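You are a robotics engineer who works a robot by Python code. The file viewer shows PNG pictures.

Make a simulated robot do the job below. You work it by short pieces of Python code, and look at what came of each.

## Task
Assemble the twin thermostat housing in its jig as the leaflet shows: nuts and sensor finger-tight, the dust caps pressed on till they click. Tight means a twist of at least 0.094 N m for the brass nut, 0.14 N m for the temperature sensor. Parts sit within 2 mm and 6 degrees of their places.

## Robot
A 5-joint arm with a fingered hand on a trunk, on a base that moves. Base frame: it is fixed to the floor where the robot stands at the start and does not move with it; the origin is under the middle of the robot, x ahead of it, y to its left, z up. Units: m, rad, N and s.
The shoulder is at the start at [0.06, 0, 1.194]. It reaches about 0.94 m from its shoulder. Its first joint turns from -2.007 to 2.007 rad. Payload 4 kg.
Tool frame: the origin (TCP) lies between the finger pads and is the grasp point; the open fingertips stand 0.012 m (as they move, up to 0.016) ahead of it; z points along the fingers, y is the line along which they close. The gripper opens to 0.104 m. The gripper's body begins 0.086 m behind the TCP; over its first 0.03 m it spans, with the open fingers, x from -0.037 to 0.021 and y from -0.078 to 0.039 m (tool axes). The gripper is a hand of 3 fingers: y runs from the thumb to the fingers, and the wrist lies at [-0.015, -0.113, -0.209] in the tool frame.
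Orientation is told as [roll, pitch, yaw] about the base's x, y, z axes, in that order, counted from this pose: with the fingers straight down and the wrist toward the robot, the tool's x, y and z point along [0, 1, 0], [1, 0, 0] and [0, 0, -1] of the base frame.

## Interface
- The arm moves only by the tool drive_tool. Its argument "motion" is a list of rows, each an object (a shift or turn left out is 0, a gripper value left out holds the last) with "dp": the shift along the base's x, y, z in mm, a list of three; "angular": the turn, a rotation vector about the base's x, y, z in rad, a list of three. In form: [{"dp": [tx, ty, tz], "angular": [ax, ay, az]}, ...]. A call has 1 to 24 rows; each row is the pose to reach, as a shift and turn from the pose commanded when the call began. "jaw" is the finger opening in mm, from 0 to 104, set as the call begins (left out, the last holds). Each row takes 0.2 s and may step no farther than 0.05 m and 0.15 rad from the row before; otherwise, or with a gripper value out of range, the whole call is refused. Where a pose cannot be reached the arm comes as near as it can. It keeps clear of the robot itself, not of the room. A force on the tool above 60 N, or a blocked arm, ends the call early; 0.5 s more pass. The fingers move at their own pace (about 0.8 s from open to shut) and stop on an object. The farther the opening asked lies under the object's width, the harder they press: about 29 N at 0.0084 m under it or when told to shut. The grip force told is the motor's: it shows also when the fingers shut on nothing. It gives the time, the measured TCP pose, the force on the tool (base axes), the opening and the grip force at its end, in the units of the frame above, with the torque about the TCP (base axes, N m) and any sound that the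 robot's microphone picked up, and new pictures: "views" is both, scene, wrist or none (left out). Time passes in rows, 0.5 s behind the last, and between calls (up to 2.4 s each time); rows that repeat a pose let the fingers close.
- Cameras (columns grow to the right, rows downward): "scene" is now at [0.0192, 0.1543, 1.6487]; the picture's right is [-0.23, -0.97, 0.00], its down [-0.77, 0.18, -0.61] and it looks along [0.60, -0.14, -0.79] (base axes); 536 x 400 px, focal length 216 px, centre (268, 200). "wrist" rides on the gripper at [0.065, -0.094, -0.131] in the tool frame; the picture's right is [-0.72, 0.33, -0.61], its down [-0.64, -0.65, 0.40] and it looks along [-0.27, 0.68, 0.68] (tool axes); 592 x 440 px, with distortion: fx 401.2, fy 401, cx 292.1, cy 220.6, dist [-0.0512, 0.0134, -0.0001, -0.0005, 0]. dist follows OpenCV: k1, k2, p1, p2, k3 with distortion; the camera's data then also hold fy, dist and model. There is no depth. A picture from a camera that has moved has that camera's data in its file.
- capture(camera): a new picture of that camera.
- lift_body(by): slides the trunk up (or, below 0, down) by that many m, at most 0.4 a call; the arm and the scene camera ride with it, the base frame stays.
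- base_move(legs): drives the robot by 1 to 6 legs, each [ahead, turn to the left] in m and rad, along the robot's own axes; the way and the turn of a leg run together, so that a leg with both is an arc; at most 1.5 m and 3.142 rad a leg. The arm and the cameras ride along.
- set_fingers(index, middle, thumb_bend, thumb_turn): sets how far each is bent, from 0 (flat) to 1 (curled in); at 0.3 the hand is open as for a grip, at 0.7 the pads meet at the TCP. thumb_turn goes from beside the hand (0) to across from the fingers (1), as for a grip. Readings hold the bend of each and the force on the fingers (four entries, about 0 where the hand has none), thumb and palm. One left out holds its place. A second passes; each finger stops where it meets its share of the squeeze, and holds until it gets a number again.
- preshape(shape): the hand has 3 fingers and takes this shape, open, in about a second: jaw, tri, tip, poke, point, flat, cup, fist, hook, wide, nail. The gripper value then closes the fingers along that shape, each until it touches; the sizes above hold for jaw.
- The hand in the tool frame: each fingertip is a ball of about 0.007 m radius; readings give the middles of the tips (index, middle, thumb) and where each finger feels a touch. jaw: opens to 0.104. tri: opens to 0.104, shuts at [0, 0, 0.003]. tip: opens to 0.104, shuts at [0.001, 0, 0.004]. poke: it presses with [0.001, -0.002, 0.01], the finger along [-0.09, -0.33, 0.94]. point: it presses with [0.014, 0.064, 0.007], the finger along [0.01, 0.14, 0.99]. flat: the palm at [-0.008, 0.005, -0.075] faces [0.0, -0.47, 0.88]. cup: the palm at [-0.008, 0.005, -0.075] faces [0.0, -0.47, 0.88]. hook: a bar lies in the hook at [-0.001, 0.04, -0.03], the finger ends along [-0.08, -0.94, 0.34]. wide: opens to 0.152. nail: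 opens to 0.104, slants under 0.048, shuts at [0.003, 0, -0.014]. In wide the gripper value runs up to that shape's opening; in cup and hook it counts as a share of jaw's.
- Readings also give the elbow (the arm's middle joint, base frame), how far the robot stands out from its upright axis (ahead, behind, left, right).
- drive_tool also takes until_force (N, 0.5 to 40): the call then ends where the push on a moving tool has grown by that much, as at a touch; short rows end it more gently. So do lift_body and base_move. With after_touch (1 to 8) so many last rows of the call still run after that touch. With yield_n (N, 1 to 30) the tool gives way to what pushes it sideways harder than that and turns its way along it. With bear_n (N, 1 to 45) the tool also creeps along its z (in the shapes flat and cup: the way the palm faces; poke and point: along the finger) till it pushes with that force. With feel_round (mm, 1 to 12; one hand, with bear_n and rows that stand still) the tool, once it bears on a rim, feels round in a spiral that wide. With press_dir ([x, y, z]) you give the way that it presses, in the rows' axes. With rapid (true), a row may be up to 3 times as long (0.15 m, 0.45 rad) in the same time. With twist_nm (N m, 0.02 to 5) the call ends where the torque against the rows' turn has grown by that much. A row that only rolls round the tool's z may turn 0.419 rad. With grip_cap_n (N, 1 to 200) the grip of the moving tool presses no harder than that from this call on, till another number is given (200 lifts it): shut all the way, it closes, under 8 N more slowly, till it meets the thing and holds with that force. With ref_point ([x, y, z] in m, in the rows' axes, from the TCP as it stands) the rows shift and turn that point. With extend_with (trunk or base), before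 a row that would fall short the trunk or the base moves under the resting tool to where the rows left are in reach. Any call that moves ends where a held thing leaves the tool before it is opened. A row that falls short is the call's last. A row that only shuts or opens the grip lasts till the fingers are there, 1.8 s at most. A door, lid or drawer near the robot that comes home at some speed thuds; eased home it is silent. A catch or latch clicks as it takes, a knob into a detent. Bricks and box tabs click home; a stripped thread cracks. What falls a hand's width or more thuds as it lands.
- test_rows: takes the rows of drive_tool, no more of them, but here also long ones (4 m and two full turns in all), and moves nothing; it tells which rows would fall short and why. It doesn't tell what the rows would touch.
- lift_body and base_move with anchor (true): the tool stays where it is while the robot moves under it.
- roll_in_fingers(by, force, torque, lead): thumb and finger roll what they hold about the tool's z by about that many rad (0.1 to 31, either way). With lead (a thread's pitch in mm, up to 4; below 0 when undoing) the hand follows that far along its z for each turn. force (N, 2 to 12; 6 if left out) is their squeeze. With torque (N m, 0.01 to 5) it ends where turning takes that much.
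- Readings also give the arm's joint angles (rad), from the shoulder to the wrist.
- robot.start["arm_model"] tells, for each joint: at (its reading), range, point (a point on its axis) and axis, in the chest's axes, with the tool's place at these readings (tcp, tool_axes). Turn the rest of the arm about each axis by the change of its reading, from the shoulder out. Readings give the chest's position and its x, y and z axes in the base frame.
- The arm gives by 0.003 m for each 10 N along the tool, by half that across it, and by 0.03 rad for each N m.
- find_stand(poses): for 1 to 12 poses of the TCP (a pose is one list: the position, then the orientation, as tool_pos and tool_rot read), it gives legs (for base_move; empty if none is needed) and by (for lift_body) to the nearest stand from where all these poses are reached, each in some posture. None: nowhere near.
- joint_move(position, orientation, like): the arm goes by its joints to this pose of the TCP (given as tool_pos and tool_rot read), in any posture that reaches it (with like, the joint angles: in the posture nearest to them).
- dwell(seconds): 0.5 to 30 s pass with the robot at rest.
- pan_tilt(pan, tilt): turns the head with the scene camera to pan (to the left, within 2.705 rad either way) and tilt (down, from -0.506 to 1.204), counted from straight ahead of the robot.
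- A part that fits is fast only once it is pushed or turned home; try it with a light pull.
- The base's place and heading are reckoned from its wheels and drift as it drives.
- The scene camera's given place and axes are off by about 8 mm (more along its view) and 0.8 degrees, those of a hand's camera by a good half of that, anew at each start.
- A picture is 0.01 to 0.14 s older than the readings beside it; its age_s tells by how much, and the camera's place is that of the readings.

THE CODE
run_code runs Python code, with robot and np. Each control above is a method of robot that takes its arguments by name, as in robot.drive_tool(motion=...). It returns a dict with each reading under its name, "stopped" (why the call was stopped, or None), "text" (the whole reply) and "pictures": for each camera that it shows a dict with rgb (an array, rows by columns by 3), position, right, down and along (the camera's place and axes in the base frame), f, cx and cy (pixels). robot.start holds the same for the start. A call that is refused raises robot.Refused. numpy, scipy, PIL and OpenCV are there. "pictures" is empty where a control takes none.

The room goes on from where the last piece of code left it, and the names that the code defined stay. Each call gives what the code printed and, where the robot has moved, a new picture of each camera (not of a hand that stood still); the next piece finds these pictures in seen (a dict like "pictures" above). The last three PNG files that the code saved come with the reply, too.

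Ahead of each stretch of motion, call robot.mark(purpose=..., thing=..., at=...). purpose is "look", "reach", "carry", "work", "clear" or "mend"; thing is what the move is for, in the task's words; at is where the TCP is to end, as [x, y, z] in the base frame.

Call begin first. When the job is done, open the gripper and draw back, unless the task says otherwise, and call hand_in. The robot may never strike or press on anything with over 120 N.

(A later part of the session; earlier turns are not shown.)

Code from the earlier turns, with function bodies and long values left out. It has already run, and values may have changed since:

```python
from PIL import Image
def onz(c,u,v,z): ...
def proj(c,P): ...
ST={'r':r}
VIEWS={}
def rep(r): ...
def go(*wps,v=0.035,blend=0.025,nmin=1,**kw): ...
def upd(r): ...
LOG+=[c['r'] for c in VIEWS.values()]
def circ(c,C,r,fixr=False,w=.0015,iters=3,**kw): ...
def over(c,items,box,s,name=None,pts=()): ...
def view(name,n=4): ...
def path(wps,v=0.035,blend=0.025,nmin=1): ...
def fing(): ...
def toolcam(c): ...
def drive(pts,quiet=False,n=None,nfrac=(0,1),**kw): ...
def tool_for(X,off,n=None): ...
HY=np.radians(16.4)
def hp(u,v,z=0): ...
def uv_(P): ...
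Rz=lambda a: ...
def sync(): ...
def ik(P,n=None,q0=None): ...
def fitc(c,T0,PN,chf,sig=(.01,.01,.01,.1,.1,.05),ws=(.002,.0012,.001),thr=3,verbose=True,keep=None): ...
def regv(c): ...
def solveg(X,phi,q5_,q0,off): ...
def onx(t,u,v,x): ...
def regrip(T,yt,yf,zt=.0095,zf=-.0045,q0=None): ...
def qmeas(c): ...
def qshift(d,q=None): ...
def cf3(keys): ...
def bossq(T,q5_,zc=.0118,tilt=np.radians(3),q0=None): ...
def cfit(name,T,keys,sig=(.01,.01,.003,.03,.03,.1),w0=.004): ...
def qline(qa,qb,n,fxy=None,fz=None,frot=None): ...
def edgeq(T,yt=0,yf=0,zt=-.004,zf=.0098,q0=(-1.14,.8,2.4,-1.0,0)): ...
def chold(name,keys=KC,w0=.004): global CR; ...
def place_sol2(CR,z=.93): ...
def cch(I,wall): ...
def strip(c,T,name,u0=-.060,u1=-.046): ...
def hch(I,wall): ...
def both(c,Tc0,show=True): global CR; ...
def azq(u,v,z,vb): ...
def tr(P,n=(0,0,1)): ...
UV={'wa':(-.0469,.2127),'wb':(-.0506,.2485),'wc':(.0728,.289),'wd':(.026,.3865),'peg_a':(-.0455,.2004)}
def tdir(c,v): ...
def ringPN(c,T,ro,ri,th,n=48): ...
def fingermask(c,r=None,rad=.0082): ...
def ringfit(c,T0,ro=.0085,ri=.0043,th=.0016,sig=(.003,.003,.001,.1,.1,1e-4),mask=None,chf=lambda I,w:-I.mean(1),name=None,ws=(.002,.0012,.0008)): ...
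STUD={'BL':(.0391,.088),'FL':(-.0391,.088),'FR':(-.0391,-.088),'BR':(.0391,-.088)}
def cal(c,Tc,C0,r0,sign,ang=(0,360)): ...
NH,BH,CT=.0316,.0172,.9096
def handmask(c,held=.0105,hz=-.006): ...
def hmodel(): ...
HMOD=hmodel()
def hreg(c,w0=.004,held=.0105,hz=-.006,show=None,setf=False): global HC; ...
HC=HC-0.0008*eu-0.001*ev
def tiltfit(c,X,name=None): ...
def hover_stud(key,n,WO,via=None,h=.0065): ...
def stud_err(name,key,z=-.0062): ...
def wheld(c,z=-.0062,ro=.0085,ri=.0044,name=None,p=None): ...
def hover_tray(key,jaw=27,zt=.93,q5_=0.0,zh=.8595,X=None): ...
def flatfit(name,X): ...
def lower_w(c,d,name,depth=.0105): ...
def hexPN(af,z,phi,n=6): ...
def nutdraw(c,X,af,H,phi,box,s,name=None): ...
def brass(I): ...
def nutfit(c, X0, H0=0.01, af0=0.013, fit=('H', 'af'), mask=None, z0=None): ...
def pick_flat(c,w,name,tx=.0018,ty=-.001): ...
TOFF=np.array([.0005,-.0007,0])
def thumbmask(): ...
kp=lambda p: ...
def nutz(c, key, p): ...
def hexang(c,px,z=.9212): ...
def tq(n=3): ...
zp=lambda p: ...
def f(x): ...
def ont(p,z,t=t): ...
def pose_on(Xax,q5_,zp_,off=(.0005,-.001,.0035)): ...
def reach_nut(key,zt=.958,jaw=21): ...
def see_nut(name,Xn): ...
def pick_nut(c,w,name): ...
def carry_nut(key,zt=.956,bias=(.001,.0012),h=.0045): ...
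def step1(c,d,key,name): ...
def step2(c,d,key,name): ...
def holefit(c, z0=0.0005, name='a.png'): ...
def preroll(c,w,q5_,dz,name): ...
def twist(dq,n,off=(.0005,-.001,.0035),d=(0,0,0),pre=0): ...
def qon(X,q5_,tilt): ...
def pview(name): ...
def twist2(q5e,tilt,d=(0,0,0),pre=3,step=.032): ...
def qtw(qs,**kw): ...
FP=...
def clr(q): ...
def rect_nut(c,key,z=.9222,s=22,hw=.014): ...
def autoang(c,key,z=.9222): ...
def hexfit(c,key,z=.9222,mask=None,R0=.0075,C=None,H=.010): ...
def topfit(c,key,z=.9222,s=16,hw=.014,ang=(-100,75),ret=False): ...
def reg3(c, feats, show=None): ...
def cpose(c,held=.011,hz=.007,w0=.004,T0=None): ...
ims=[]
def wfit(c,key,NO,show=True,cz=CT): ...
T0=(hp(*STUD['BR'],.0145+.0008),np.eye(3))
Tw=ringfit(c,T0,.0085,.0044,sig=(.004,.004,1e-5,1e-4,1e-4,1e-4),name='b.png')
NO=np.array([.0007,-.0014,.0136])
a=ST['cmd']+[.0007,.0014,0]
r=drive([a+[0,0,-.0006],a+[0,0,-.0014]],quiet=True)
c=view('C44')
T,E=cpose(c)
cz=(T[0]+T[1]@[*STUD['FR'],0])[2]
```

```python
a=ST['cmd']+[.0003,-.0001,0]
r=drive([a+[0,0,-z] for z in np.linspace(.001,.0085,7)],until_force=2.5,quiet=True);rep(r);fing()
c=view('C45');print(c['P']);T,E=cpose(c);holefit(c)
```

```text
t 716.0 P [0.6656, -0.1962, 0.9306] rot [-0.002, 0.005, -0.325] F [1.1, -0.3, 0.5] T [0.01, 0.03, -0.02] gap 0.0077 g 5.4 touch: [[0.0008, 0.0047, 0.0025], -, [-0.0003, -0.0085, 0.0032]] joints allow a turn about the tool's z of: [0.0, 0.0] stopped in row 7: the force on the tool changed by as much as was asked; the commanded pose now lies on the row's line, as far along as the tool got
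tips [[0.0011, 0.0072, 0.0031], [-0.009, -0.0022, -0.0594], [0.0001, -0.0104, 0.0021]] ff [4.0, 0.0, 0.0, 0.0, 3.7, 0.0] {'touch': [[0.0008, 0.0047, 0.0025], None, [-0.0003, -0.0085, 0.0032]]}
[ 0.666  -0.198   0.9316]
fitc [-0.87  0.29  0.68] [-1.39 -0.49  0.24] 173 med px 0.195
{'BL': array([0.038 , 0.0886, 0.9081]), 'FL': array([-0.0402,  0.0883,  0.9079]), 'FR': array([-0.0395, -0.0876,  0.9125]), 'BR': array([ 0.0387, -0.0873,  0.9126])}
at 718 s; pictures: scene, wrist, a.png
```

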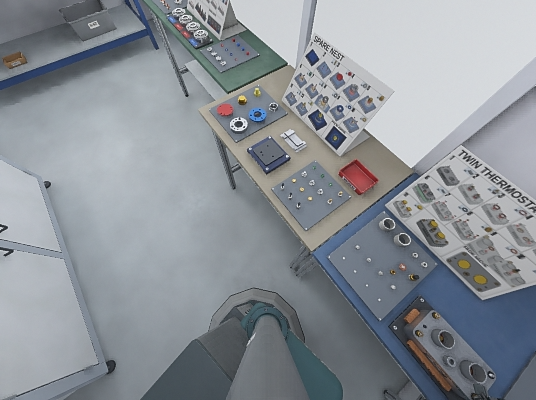

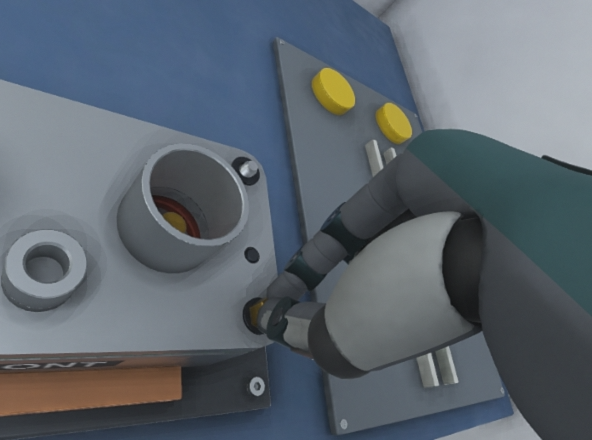

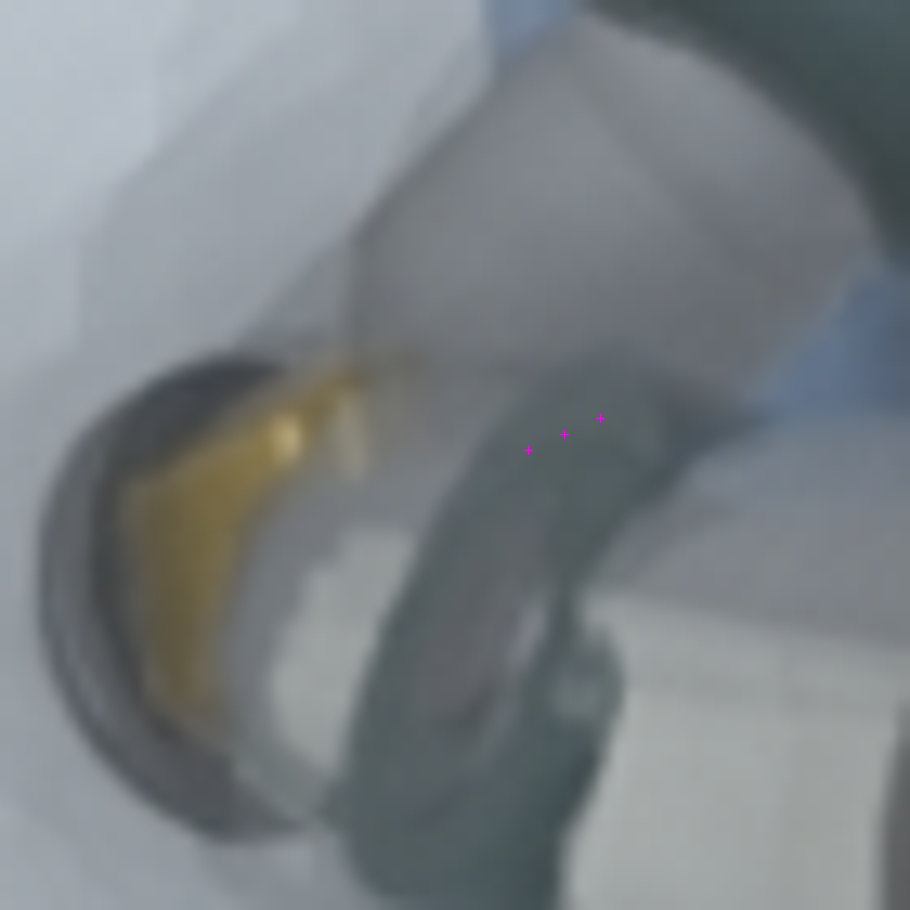

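```python
robot.mark(purpose='work',thing='brass nut',at=(ST['cmd']+[0,0,-.007]).tolist())
a=ST['cmd'].copy()
r=drive([a,a,a+[0,0,-.0012],a+[0,0,-.003]],jaw=19,quiet=True);rep(r);fing()
c=view('C46');print(c['P']);T,E=cpose(c,held=.009,hz=.004);holefit(c)
```

```text
t 721.4 P [0.6664, -0.1961, 0.927] rot [-0.002, 0.002, -0.324] F [-0.5, -0.4, 0.6] T [0.02, -0.01, 0.0] gap 0.0205 g 0.0 joints allow a turn about the tool's z of: [0.0, 0.0]
tips [[0.0001, 0.016, 0.0031], [-0.0081, -0.004, -0.047], [0.0, -0.0181, 0.0028]] ff [0.0, 0.0, 0.0, 0.1, 0.0, 0.0] {}
[ 0.666  -0.1975  0.9279]
fitc [0.05 0.56 3.11] [-1.48 -0.66  0.4 ] 178 med px 0.183
{'BL': array([0.0387, 0.0888, 0.9104]), 'FL': array([-0.0395,  0.0882,  0.9101]), 'FR': array([-0.0383, -0.0877,  0.915 ]), 'BR': array([ 0.0399, -0.0872,  0.9153])}
at 724 s; pictures: scene, wrist, a.png
```

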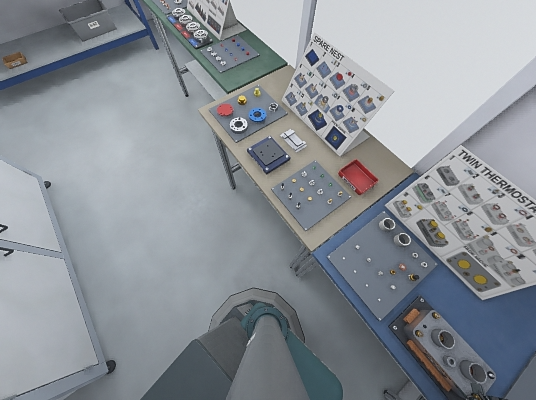

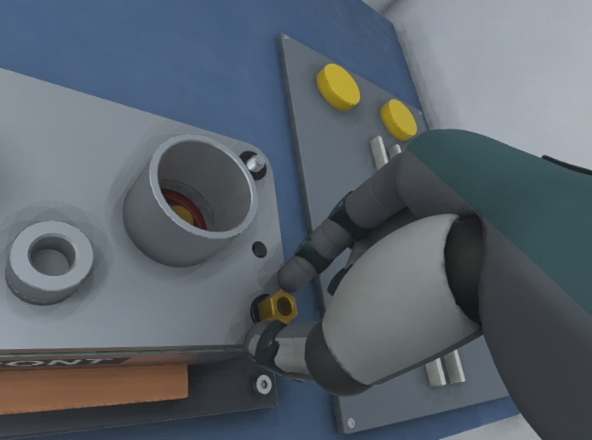

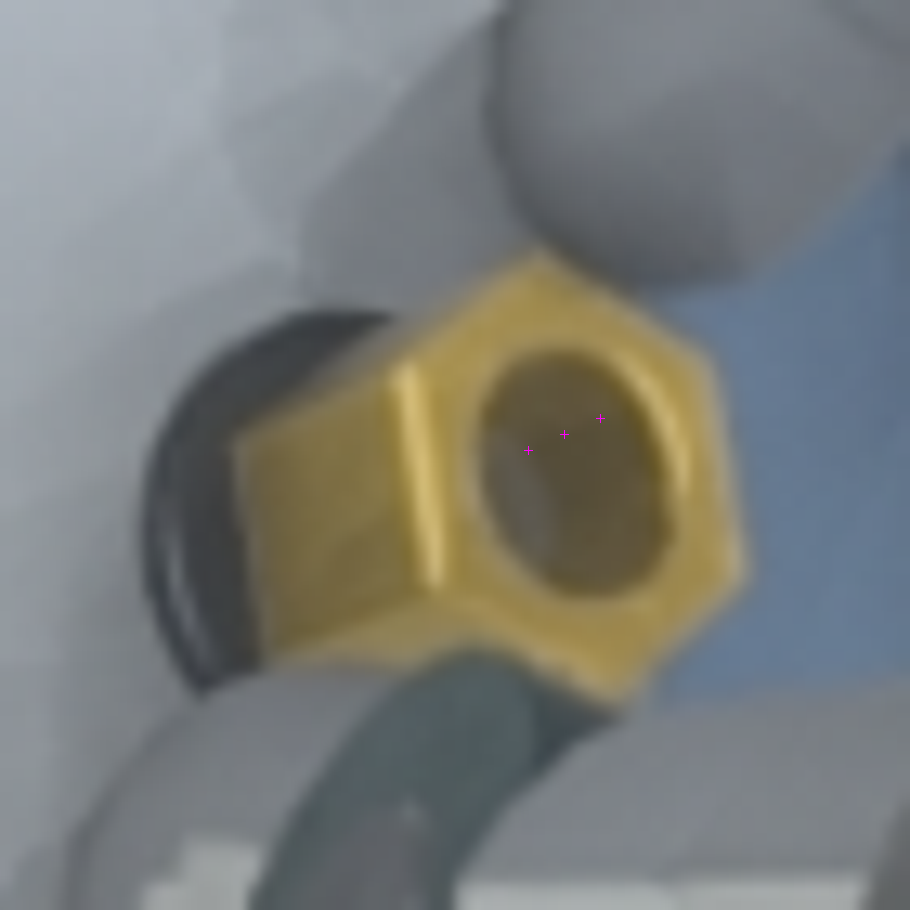

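```python
r=drive([ST['cmd']+tdir(c,[-.0011,-.0006,0])+[0,0,.0002]]*2,quiet=True);rep(r)
r=upd(robot.roll_in_fingers(by=16,force=9,lead=1.15));rep(r);fing();sync()
c=view('C47');print(c['P']);T,E=cpose(c,held=.009,hz=.004);holefit(c)
```

```text
t 726.1 P [0.6643, -0.198, 0.928] rot [-0.001, 0.001, -0.325] F [0.0, 0.4, 0.1] T [0.02, 0.01, 0.01] gap 0.0206 g 0.0 joints allow a turn about the tool's z of: [0.0, 0.0]
t 762.8 P [0.6649, -0.1974, 0.9235] rot [-0.001, 0.003, -0.325] F [-0.3, -0.7, -0.7] T [0.02, -0.01, -0.02] gap 0.0163 g 0.0 mean force: [-0.4, -0.11, 0.06] touch: [-, -, [-0.0004, -0.0075, 0.0033]] fingers rolled: 16.092 strokes: 17
tips [[0.005, 0.0136, 0.0032], [-0.0084, -0.0027, -0.052], [-0.0041, -0.0132, 0.0027]] ff [0.3, 0.0, 0.0, 0.0, 0.7, 0.0] {'touch': [None, None, [-0.0004, -0.0075, 0.0033]]}
[ 0.6649 -0.1984  0.9246]
fitc [0.24 0.63 1.19] [-0.35 -0.35  0.21] 177 med px 0.158
{'BL': array([0.0392, 0.0887, 0.9103]), 'FL': array([-0.039 ,  0.0884,  0.91  ]), 'FR': array([-0.0384, -0.0876,  0.9113]), 'BR': array([ 0.0398, -0.0873,  0.9116])}
at 765 s; pictures: scene, wrist, a.png
```

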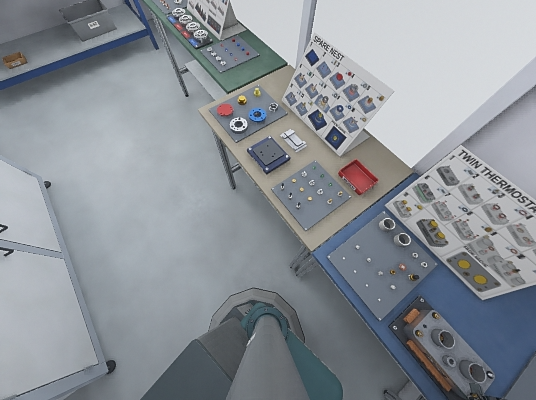

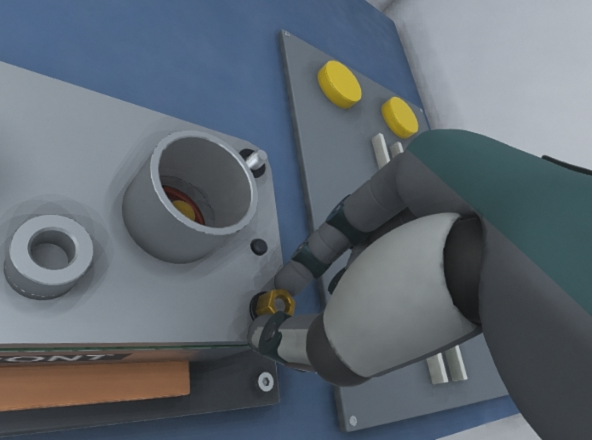

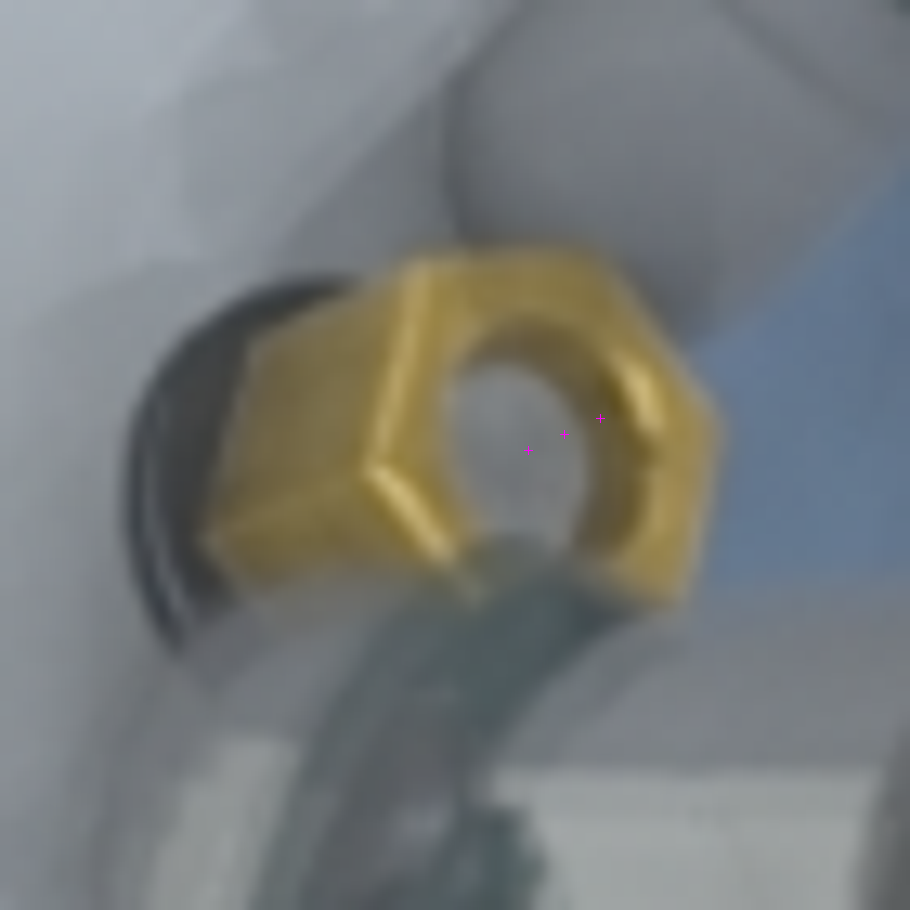

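```python
r=upd(robot.roll_in_fingers(by=5.5,force=10,lead=1.2));rep(r);fing();sync()
if not r['stopped']:
    r=upd(robot.roll_in_fingers(by=7,force=12));rep(r);fing()
c=view('C48');print(c['P']);T,E=cpose(c,held=.009,hz=.004);holefit(c);print(topfit(c,'FR'))
```

```text
t 786.5 P [0.6643, -0.1986, 0.9232] rot [-0.001, 0.001, -0.325] F [0.0, 0.6, -0.2] T [0.0, 0.03, 0.01] gap 0.0142 g 0.0 mean force: [-0.34, 0.08, 0.07] fingers rolled: 5.637 strokes: 8
tips [[0.0074, 0.0141, 0.0037], [-0.0084, -0.0027, -0.052], [-0.0071, -0.0145, 0.0042]] ff [0.0, 0.1, 0.1, 0.0, 0.1, 0.0] {}
t 805.6 P [0.6644, -0.1983, 0.9232] rot [-0.003, 0.003, -0.325] F [-0.5, -0.2, -0.5] T [0.03, 0.0, 0.01] gap 0.0202 g 0.0 mean force: [0.27, -0.25, 0.61] fingers rolled: 5.986 strokes: 8 stopped: it turns too hard, or the strokes slip, at about 0.07 N m
tips [[0.0005, 0.0156, 0.0036], [-0.009, -0.0034, -0.0512], [0.0, -0.0179, 0.0021]] ff [0.0, 0.1, 0.0, 0.1, 0.0, 0.0] {}
[ 0.6647 -0.1989  0.9235]
fitc [0.16 0.   1.12] [ 0.07 -0.21  0.15] 177 med px 0.16
{'BL': array([0.039 , 0.0881, 0.9109]), 'FL': array([-0.0392,  0.0879,  0.9106]), 'FR': array([-0.0387, -0.0881,  0.9105]), 'BR': array([ 0.0395, -0.0879,  0.9109])}
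(np.float64(26.1), np.float64(6.69), np.float64(0.203))
at 806 s; pictures: scene, wrist, a.png
```

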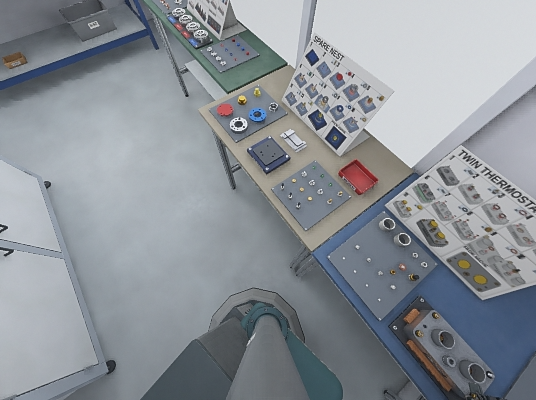

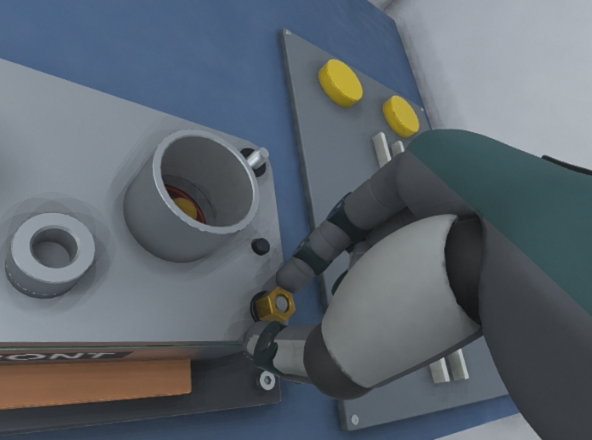

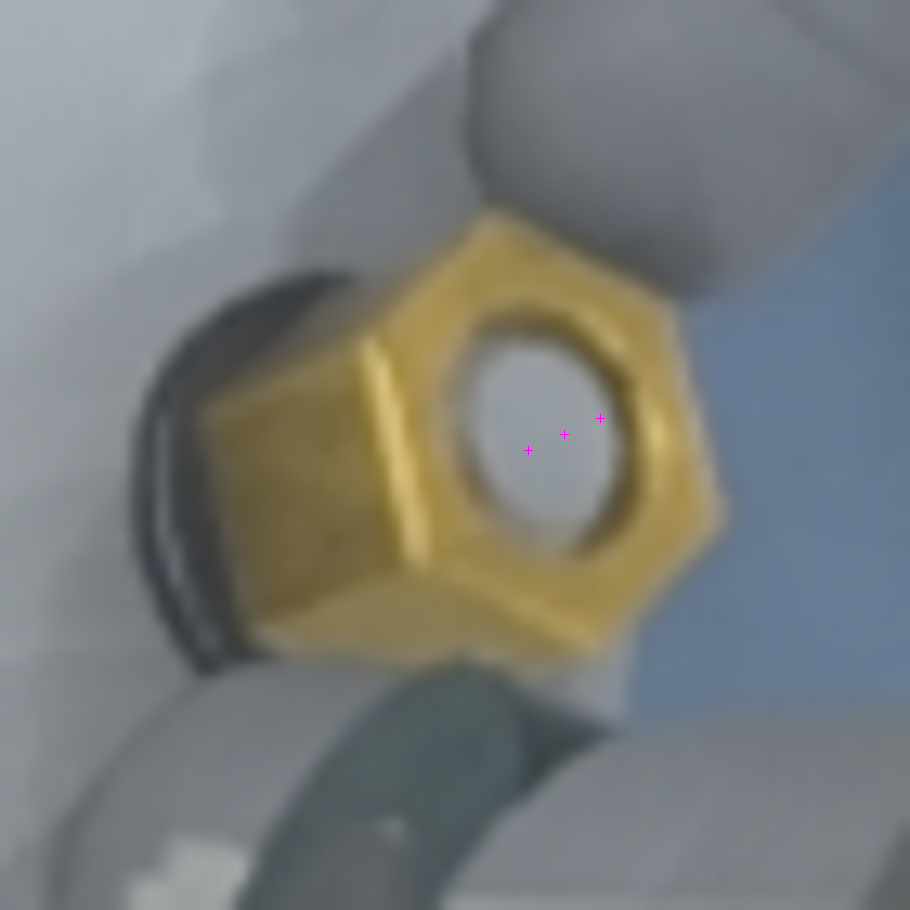

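```python
r=upd(robot.roll_in_fingers(by=3,force=12));rep(r);fing()
c=view('C49');holefit(c);print(topfit(c,'FR'))
```

```text
t 812.8 P [0.6644, -0.1981, 0.9234] rot [-0.001, 0.001, -0.325] F [-0.2, 0.9, 1.0] T [0.0, 0.02, -0.01] gap 0.0145 g 0.1 mean force: [1.45, -0.59, 0.59] touch: [[0.0025, 0.0166, 0.0134], -, -] fingers rolled: 1.134 strokes: 2 stopped: it turns too hard, or the strokes slip, at about 0.06 N m
tips [[-0.0003, 0.0139, 0.0033], [-0.0081, -0.0024, -0.0524], [0.0, -0.0181, 0.0028]] ff [0.5, 0.1, 0.1, 0.1, 0.0, 0.0] {'touch': [[0.0025, 0.0166, 0.0134], None, None]}
(np.float64(22.5), np.float64(6.65), np.float64(0.149))
at 813 s; pictures: scene, wrist, a.png
```

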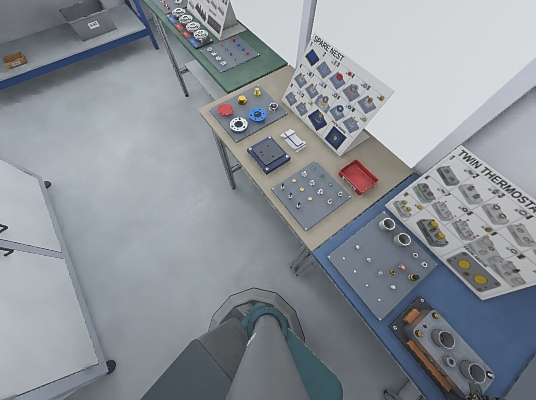

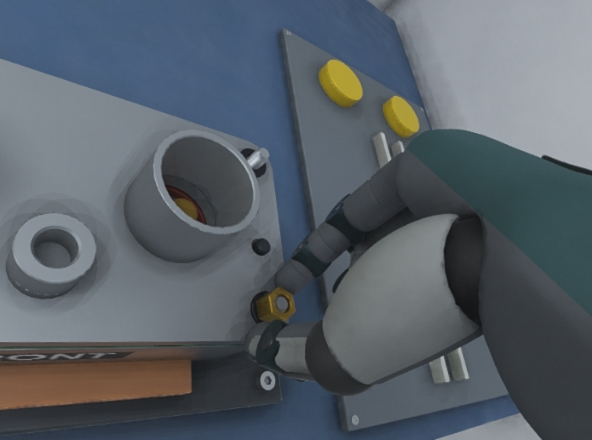

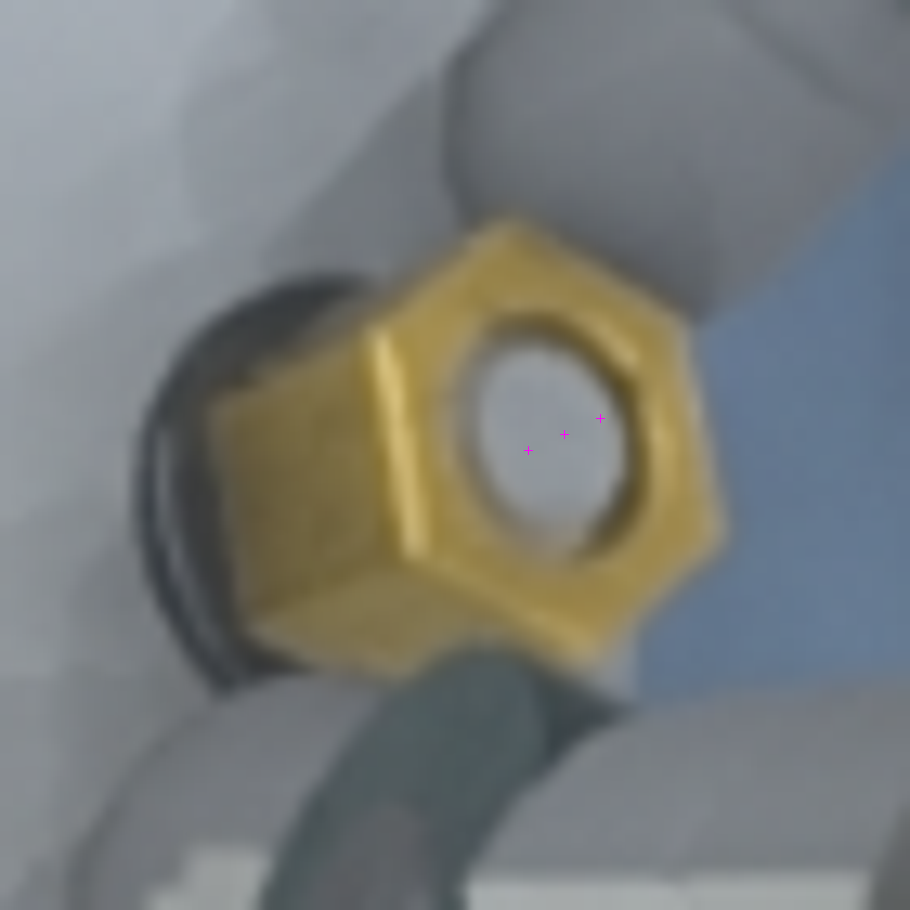

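```python
sync();ST['n']=np.array([0,0,1.]);hd=ST['r']['robot x, y, heading'][2];mv=.185*np.array([np.cos(hd),np.sin(hd),0])
Xn=hp(*UV['nC'],-.042);Pt=np.r_[Xn[:2],.935]-mv;print(uv_(Pt),ik(Pt)[0])
robot.mark(purpose='reach',thing='brass nut',at=np.r_[Xn[:2],.8855].tolist())
m=ST['cmd']*.3+Pt*.7
pts=path([np.r_[ST['cmd'][:2],.972],np.r_[m[:2],.968],Pt],v=.04,blend=.04)
r=drive([ST['cmd']]+list(pts),jaw=21);fing()
r=upd(robot.base_move(legs=[[.185,0]]));rep(r);sync();ST['n']=np.array([0,0,1.])
c=view('C50');print(uv_(c['P']),r['robot x, y, heading'],regv(c))
X,phi,H,af,box=nutfit(c,Xn);print(uv_(X),np.degrees(phi),H,af);nutdraw(c,X,af,H,phi,box,10,'a.png');
```

```text
[0.0175 0.4143 0.935 ] [-1.6845  0.6953  1.9187 -0.1182  0.    ]
t 817.0 P [0.5861, 0.3039, 0.934] rot [-0.005, 0.005, 0.598] F [0.3, -0.1, 1.0] T [0.04, 0.02, 0.01] gap 0.0198 g 0.0 joints allow a turn about the tool's z of: [0.0, 0.0]
   fused [0.5867 0.3027 0.9347] err [ 0.4  0.5 -0.3]
tips [[0.0001, 0.0174, 0.0045], [-0.0088, -0.0025, -0.0474], [0.0007, -0.018, 0.0025]] ff [0.0, 0.0, 0.0, 0.0, 0.0, 0.0] {}
t 818.8 P [0.6736, 0.137, 0.9333] rot [-0.003, 0.005, 0.598] F [0.9, 0.8, 0.0] T [0.0, 0.0, 0.04] gap 0.0198 g 0.1
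[0.0583 0.2313 0.9344] [0.1807, -0.1385, -1.088] []
[0.0573 0.2335 0.858 ] 54.233603744856104 0.009914219329538943 0.012679425938064454
at 819 s; pictures: scene, wrist, a.png
```

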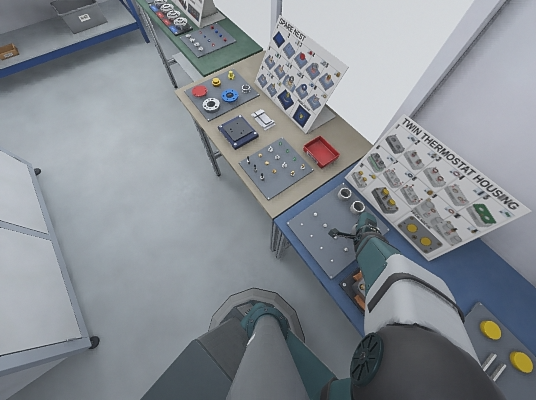

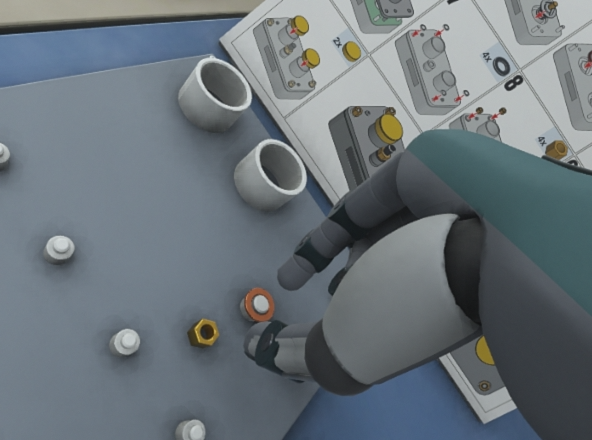

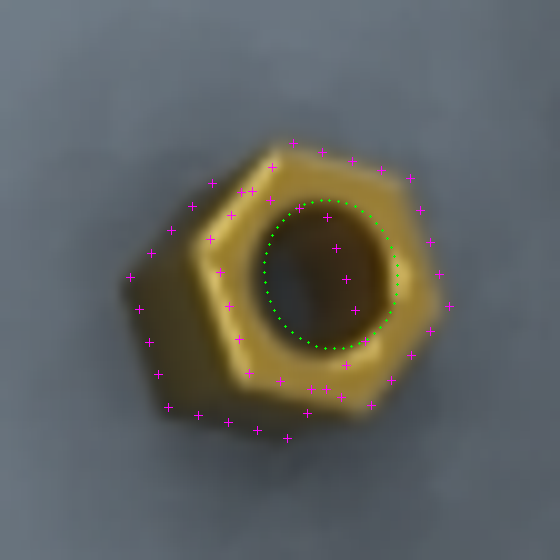

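```python
Xn=X+[-.0003,.0003,0];Ph=tool_for(np.r_[Xn[:2],.8855],TOFF,[0,0,1.])
r=go(Ph+[0,0,.02],Ph,v=.02,blend=.02,n=[0,0,1.]);fing()
c,X,w=see_nut('C51',Xn)
```

```text
t 820.2 P [0.6722, 0.1393, 0.8844] rot [-0.002, 0.004, 0.602] F [-0.6, 0.9, 0.3] T [0.03, 0.01, 0.02] gap 0.0198 g 0.1 joints allow a turn about the tool's z of: [0.0, 0.0]
   fused [0.6733 0.1394 0.8854] err [ 0.3  0.9 -0.1]
tips [[0.0001, 0.0174, 0.0045], [-0.0088, -0.0025, -0.0474], [0.0007, -0.018, 0.0025]] ff [0.1, 0.0, 0.1, 0.0, 0.0, 0.0] {}
[0.0576 0.2339 0.858 ] flat 54.1 tool yaw 34.5 0.0098 0.0127 in tool [-0.     -0.0009  0.0276]
at 820 s; pictures: scene, wrist, a.png
```

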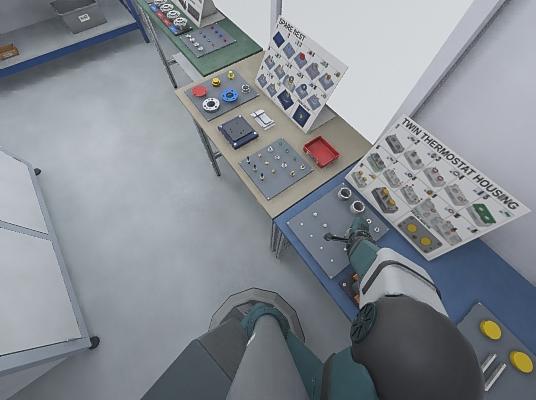

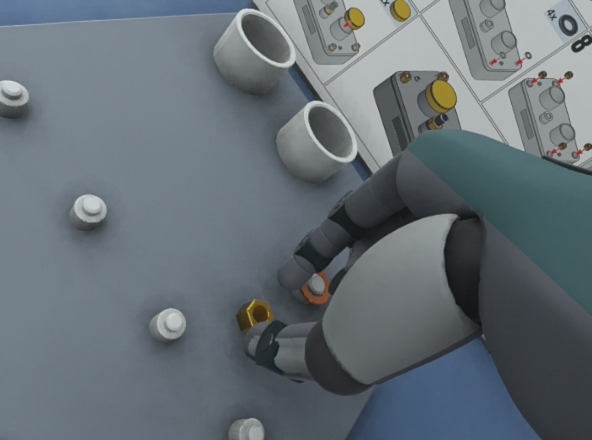

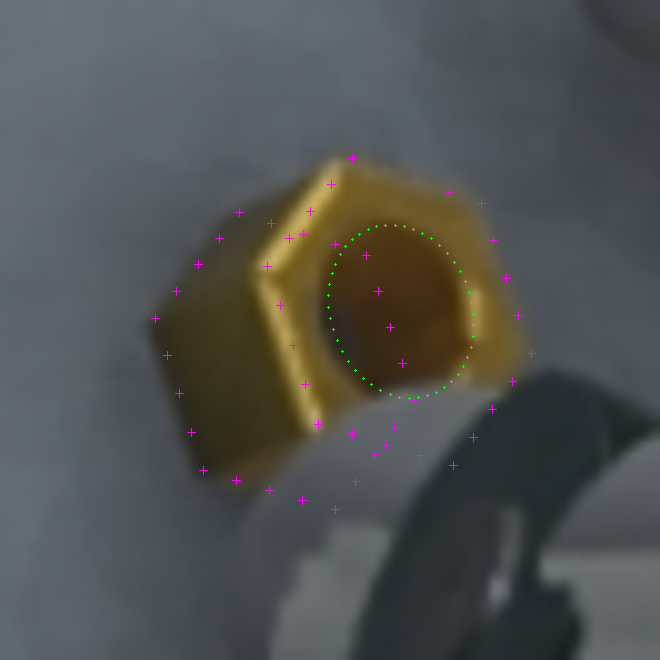

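```python
c1,c2=pick_nut(c,w+[.0002,0,0],'C52')
print(clr(ik(hp(*STUD['BR'],.0235))[0]))
```

```text
t 821.8 P [0.6734, 0.1389, 0.8709] rot [-0.002, 0.002, 0.602] F [-0.3, -0.4, 1.1] T [0.03, -0.03, 0.0] gap 0.02 g 0.0 touch: [[0.0033, 0.0202, 0.011], -, -] joints allow a turn about the tool's z of: [0.0, 0.0] stopped in row 4: the force on the tool changed by as much as was asked; the commanded pose now lies on the row's line, as far along as the tool got
tips [[0.0001, 0.0174, 0.0045], [-0.0088, -0.0025, -0.0474], [0.0007, -0.018, 0.0025]] ff [1.3, 0.0, 0.0, 0.0, 0.1, 0.0] {'touch': [[0.0033, 0.0202, 0.011], None, None]}
t 823.7 P [0.6731, 0.1389, 0.8708] rot [-0.002, 0.002, 0.602] F [-0.4, 0.0, 1.1] T [-0.01, -0.01, -0.01] gap 0.0078 g 6.5 mean force: [0.48, 0.08, 1.39] touch: [[0.0011, 0.0065, 0.0046], -, [0.0013, -0.0074, 0.0031]] joints allow a turn about the tool's z of: [0.0, 0.0]
tips [[0.0009, 0.0111, 0.0042], [-0.0088, -0.0032, -0.057], [-0.0004, -0.0135, 0.0027]] ff [6.8, 0.0, 0.0, 0.0, 5.6, 0.1] {'touch': [[0.0011, 0.0065, 0.0046], None, [0.0013, -0.0074, 0.0031]]}
t 824.7 P [0.6728, 0.1404, 0.888] rot [-0.002, 0.002, 0.602] F [-0.1, -1.0, -0.1] T [-0.01, 0.04, 0.03] gap 0.0077 g 5.7 touch: [[0.0007, 0.0067, 0.0039], -, [0.0012, -0.0067, 0.0029]] joints allow a turn about the tool's z of: [0.0, 0.0]
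tips [[0.0009, 0.0111, 0.0042], [-0.0092, -0.0033, -0.0582], [-0.0004, -0.0135, 0.0027]] ff [5.8, 0.1, 0.0, 0.0, 5.7, 0.1] {'touch': [[0.0007, 0.0067, 0.0039], None, [0.0012, -0.0067, 0.0029]]}
{'idx': np.float64(36.0), 'mid': np.float64(46.0), 'thb': np.float64(2.7)}
at 825 s; pictures: scene, wrist, a.png
```

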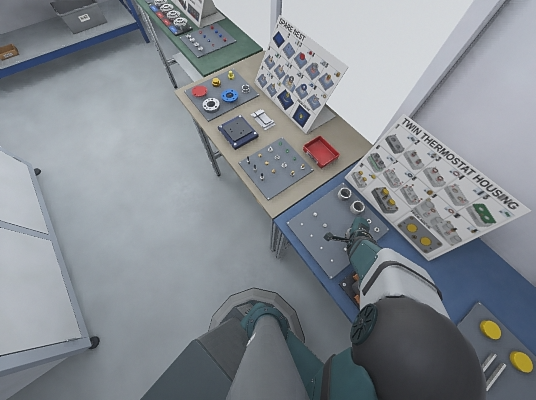

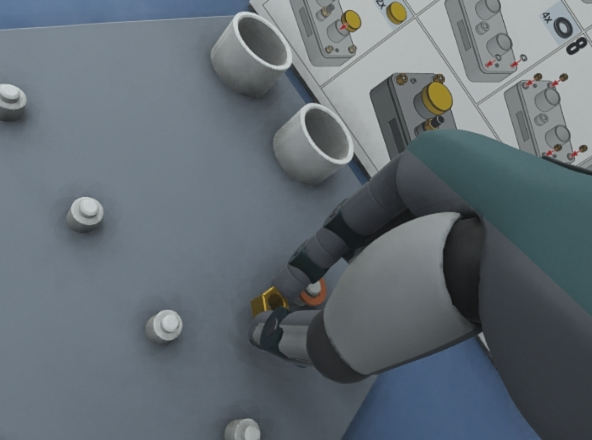

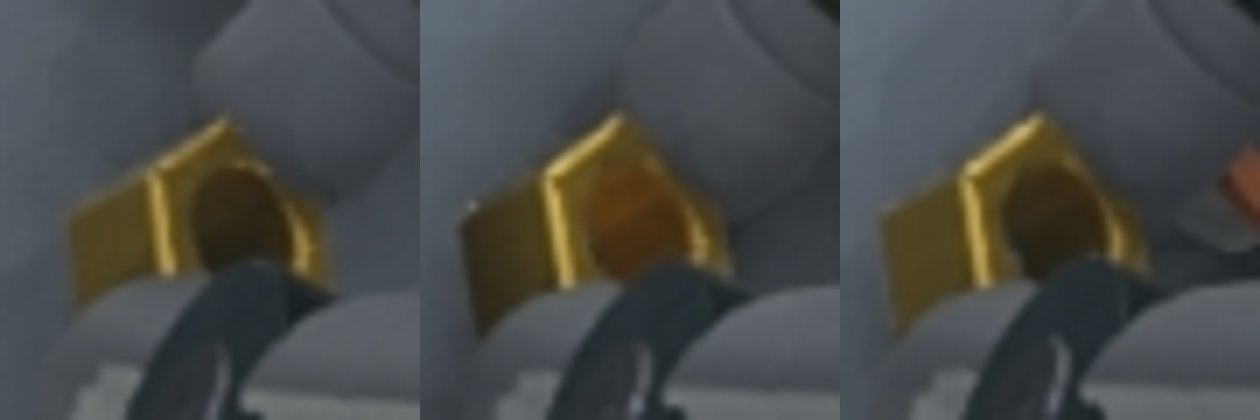

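```python
X1,phi1,H1,af1,box=nutfit(c1,X,mask=thumbmask(),fit=(),H0=.0102,af0=.0128);NO=c1['R'].T@(X1-c1['P']);print(np.degrees(phi1),'in tool',NO.round(4))
nutdraw(c1,X1,.0128,.0102,phi1,(245,270,305,330),12,'a.png')
t=toolcam(c2)
for nm,p in(('ip',(274,331)),('mid',(298,338)),('mcp',(335,347))):
    print(nm,[onx(t,*p,x).round(4) for x in(0,.003)])
over(c2,[],(235,270,385,400),7,'b.png',pts=proj(t,FP['thb'][0]));
print([ (l['touch']) for l in LOG if l.get('touch') and l['touch'][2] and l['touch'][2][2]<-.01][:10])
```

```text
40.0 in tool [ 0.0017 -0.0008  0.0137]
ip [array([ 0.    , -0.0155, -0.0018]), array([ 0.003 , -0.0191, -0.0077])]
mid [array([ 0.    , -0.0235, -0.0213]), array([ 0.003 , -0.0267, -0.0264])]
mcp [array([ 0.    , -0.032 , -0.0436]), array([ 0.003 , -0.0349, -0.0477])]
[[[0.0004, 0.0235, -0.0097], None, [0.0015, -0.0229, -0.0101]], [[0.0009, 0.0233, -0.0106], None, [0.0004, -0.0229, -0.0101]], [[0.0003, 0.0229, -0.0108], None, [0.0012, -0.0229, -0.0101]], [[0.0019, 0.0234, -0.0102], None, [0.0012, -0.0224, -0.0109]]]
at 825 s; pictures: a.png, b.png
```

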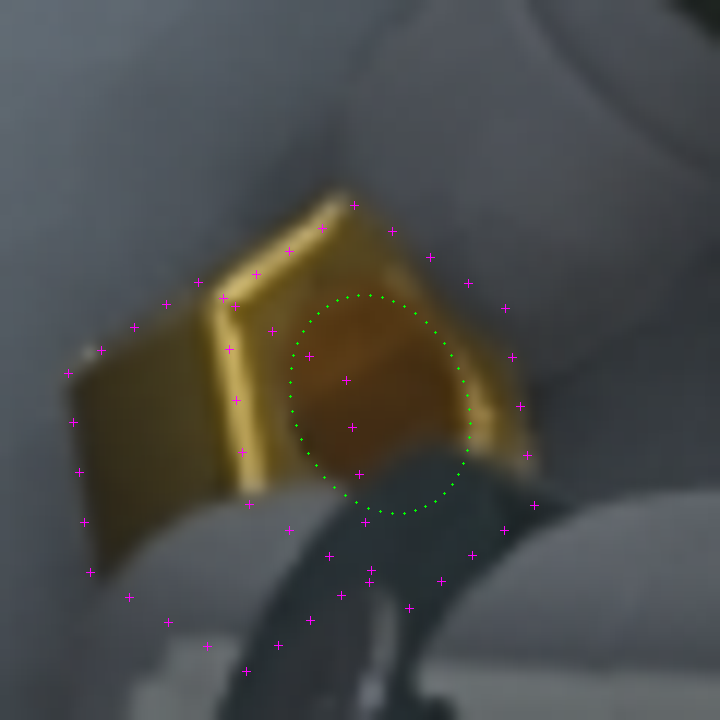

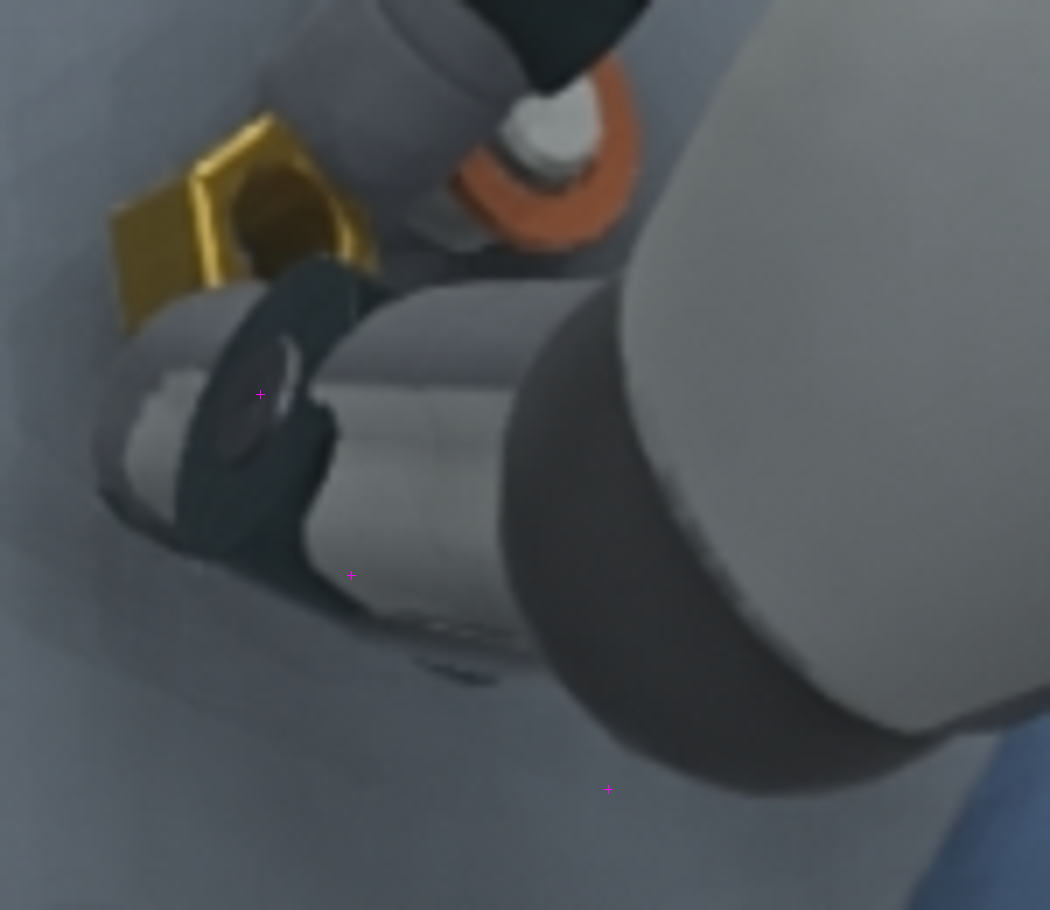

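```python
FP['thb']=(np.array([[0,-.0135,.003],[.007,-.024,-.016],[.012,-.040,-.055]]),.0095)
hd=ST['r']['robot x, y, heading'][2];fw=np.array([np.cos(hd),np.sin(hd),0]);HC_=HC.copy()
for s in(0,.04,.07,.09):
    HC=HC_-s*fw;o=[]
    for nm,P in(('BR',hp(*STUD['BR'],.0235)),('FR',hp(*STUD['FR'],.0235)),('FL',hp(*STUD['FL'],.0235)),('BL',hp(*STUD['BL'],.0235)),('cu',hp(.0938,.2255,-.02)),('sen',hp(.096,.183,-.02)),('cap',hp(.208,-.345,-.03))):
        q,R,e=ik(P,[0,0,1.]);az=np.degrees(np.arctan2(R[1,1],R[0,1])-HY);o.append((nm,round(az),round(q[0],2),round(q[2],2),round(e,4),min(clr(q).values()) if len(nm)==2 and nm!='cu' else ''))
    print(s,[tuple(float(x) if isinstance(x,np.floating) else x for x in a) for a in o])
    q=qon(hp(*STUD['BR'],.0205),0,5);print('   BR pitched',clr(q))
HC=HC_
```

```text
0 [('BR', -15, -1.1, 2.06, 0.0, 0.9), ('FR', -17, -1.05, 2.32, 0.0, 18.4), ('FL', 5, -1.45, 2.36, 0.0, 19.3), ('BL', 4, -1.43, 2.1, 0.0, 16.8), ('cu', 17, -1.66, 1.76, 0.0, ''), ('sen', 13, -1.59, 1.8, 0.0, ''), ('cap', -30, -0.83, 0.69, 0.0, '')]
   BR pitched {'idx': np.float64(37.0), 'mid': np.float64(49.6), 'thb': np.float64(4.1)}
0.04 [('BR', -11, -1.17, 2.12, 0.0, 1.8), ('FR', -13, -1.13, 2.38, 0.0, 16.4), ('FL', 10, -1.54, 2.37, 0.0, 20.5), ('BL', 9, -1.51, 2.11, 0.0, 15.6), ('cu', 21, -1.72, 1.74, 0.0, ''), ('sen', 17, -1.65, 1.79, 0.0, ''), ('cap', -28, -0.87, 0.94, 0.0, '')]
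   BR pitched {'idx': np.float64(36.6), 'mid': np.float64(49.7), 'thb': np.float64(4.8)}
0.07 [('BR', -8, -1.22, 2.16, 0.0, 2.8), ('FR', -9, -1.2, 2.41, 0.0, 14.9), ('FL', 14, -1.6, 2.37, 0.0, 21.2), ('BL', 12, -1.57, 2.11, 0.0, 14.3), ('cu', 24, -1.77, 1.72, 0.0, ''), ('sen', 20, -1.7, 1.78, 0.0, ''), ('cap', -26, -0.9, 1.07, 0.0, '')]
   BR pitched {'idx': np.float64(36.2), 'mid': np.float64(49.7), 'thb': np.float64(5.5)}
0.09 [('BR', -6, -1.26, 2.18, 0.0, 3.4), ('FR', -7, -1.24, 2.43, 0.0, 13.9), ('FL', 17, -1.65, 2.36, 0.0, 21.6), ('BL', 14, -1.61, 2.11, 0.0, 13.3), ('cu', 25, -1.8, 1.7, 0.0, ''), ('sen', 22, -1.74, 1.76, 0.0, ''), ('cap', -25, -0.92, 1.15, 0.0, '')]
   BR pitched {'idx': np.float64(36.0), 'mid': np.float64(49.7), 'thb': np.float64(6.0)}
at 825 s; pictures: none, as the robot has not moved
```

```python
for nm,th in(('closed',[[0,-.0135,.003],[.0015,-.0255,-.0215],[.006,-.036,-.055]]),('open',[[0,-.018,.003],[.0015,-.029,-.0215],[.006,-.038,-.055]]),('swing',[[.007,-.0135,.003],[.0065,-.0255,-.0215],[.009,-.036,-.055]])):
    FP['thb']=(np.array(th),.0095)
    print(nm,[(tl,q5_,float(clr(qon(hp(*STUD['BR'],.0205),q5_,tl))['thb'])) for tl in(0,3) for q5_ in(-.3,0,.3)])
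FP['thb']=(np.array([[0,-.0135,.003],[.0015,-.0255,-.0215],[.006,-.036,-.055]]),.0095)
```

```text
closed [(0, -0.3, 7.4), (0, 0, 6.9), (0, 0.3, 5.4), (3, -0.3, 8.8), (3, 0, 8.0), (3, 0.3, 6.6)]
open [(0, -0.3, 6.5), (0, 0, 4.8), (0, 0.3, 2.6), (3, -0.3, 7.8), (3, 0, 5.9), (3, 0.3, 3.8)]
swing [(0, -0.3, 3.2), (0, 0, 3.2), (0, 0.3, 3.1), (3, -0.3, 4.4), (3, 0, 4.5), (3, 0.3, 4.5)]
at 825 s; pictures: none, as the robot has not moved
```

```python
NO=np.array([.0018,-.0006,.0135])
Xs=hp(STUD['BR'][0],STUD['BR'][1]+.0005,.0202);Ph=tool_for(Xs+[0,0,.005],NO,[0,0,1.])
robot.mark(purpose='carry',thing='brass nut',at=Ph.tolist())
m=ST['cmd']*.8+Ph*.2
r=go(np.r_[m[:2],.966],np.r_[Ph[:2],.968],Ph,v=0.03,blend=.025,n=[0,0,1.]);fing()
c=view('C53');T,E=cpose(c);cz=(T[0]+T[1]@[*STUD['BR'],0])[2];d=wfit(c,'BR',NO,cz=.9105)
a=np.hstack([over(k,[],(245,270,305,330),9) for k in(c2,c)]);Image.fromarray(a).save('b.png')
```

```text
t 828.2 P [0.7376, -0.179, 0.9388] rot [-0.006, 0.011, 0.009] F [0.3, 0.3, 0.4] T [0.02, 0.03, -0.01] gap 0.0077 g 6.1 touch: [[0.0002, 0.0069, 0.0049], -, [0.0017, -0.0073, 0.0027]] joints allow a turn about the tool's z of: [0.0, 0.0]
   fused [ 0.7384 -0.1789  0.9388] err [-1.7 -0.9  0.1]
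tips [[0.0009, 0.0111, 0.0042], [-0.0089, -0.002, -0.0585], [-0.0004, -0.0116, 0.0029]] ff [6.0, 0.0, 0.1, 0.0, 6.0, 0.1] {'touch': [[0.0002, 0.0069, 0.0049], None, [0.0017, -0.0073, 0.0027]]}
fitc [ 1.13  1.01 -0.25] [-0.18 -0.62 -0.14] 127 med px 0.15
{'BL': array([0.0407, 0.0886, 0.9092]), 'FL': array([-0.0375,  0.0888,  0.9085]), 'FR': array([-0.038 , -0.0872,  0.9095]), 'BR': array([ 0.0402, -0.0874,  0.9102])}
fitc [ 0.3   0.75 -0.  ] [-0.  0. -0.] 28 med px 0.086
BR [ 0.0396 -0.0874  0.9113] stud-nut [ 2.48  1.29 -5.2 ]
at 828 s; pictures: scene, wrist, a.png, b.png
```

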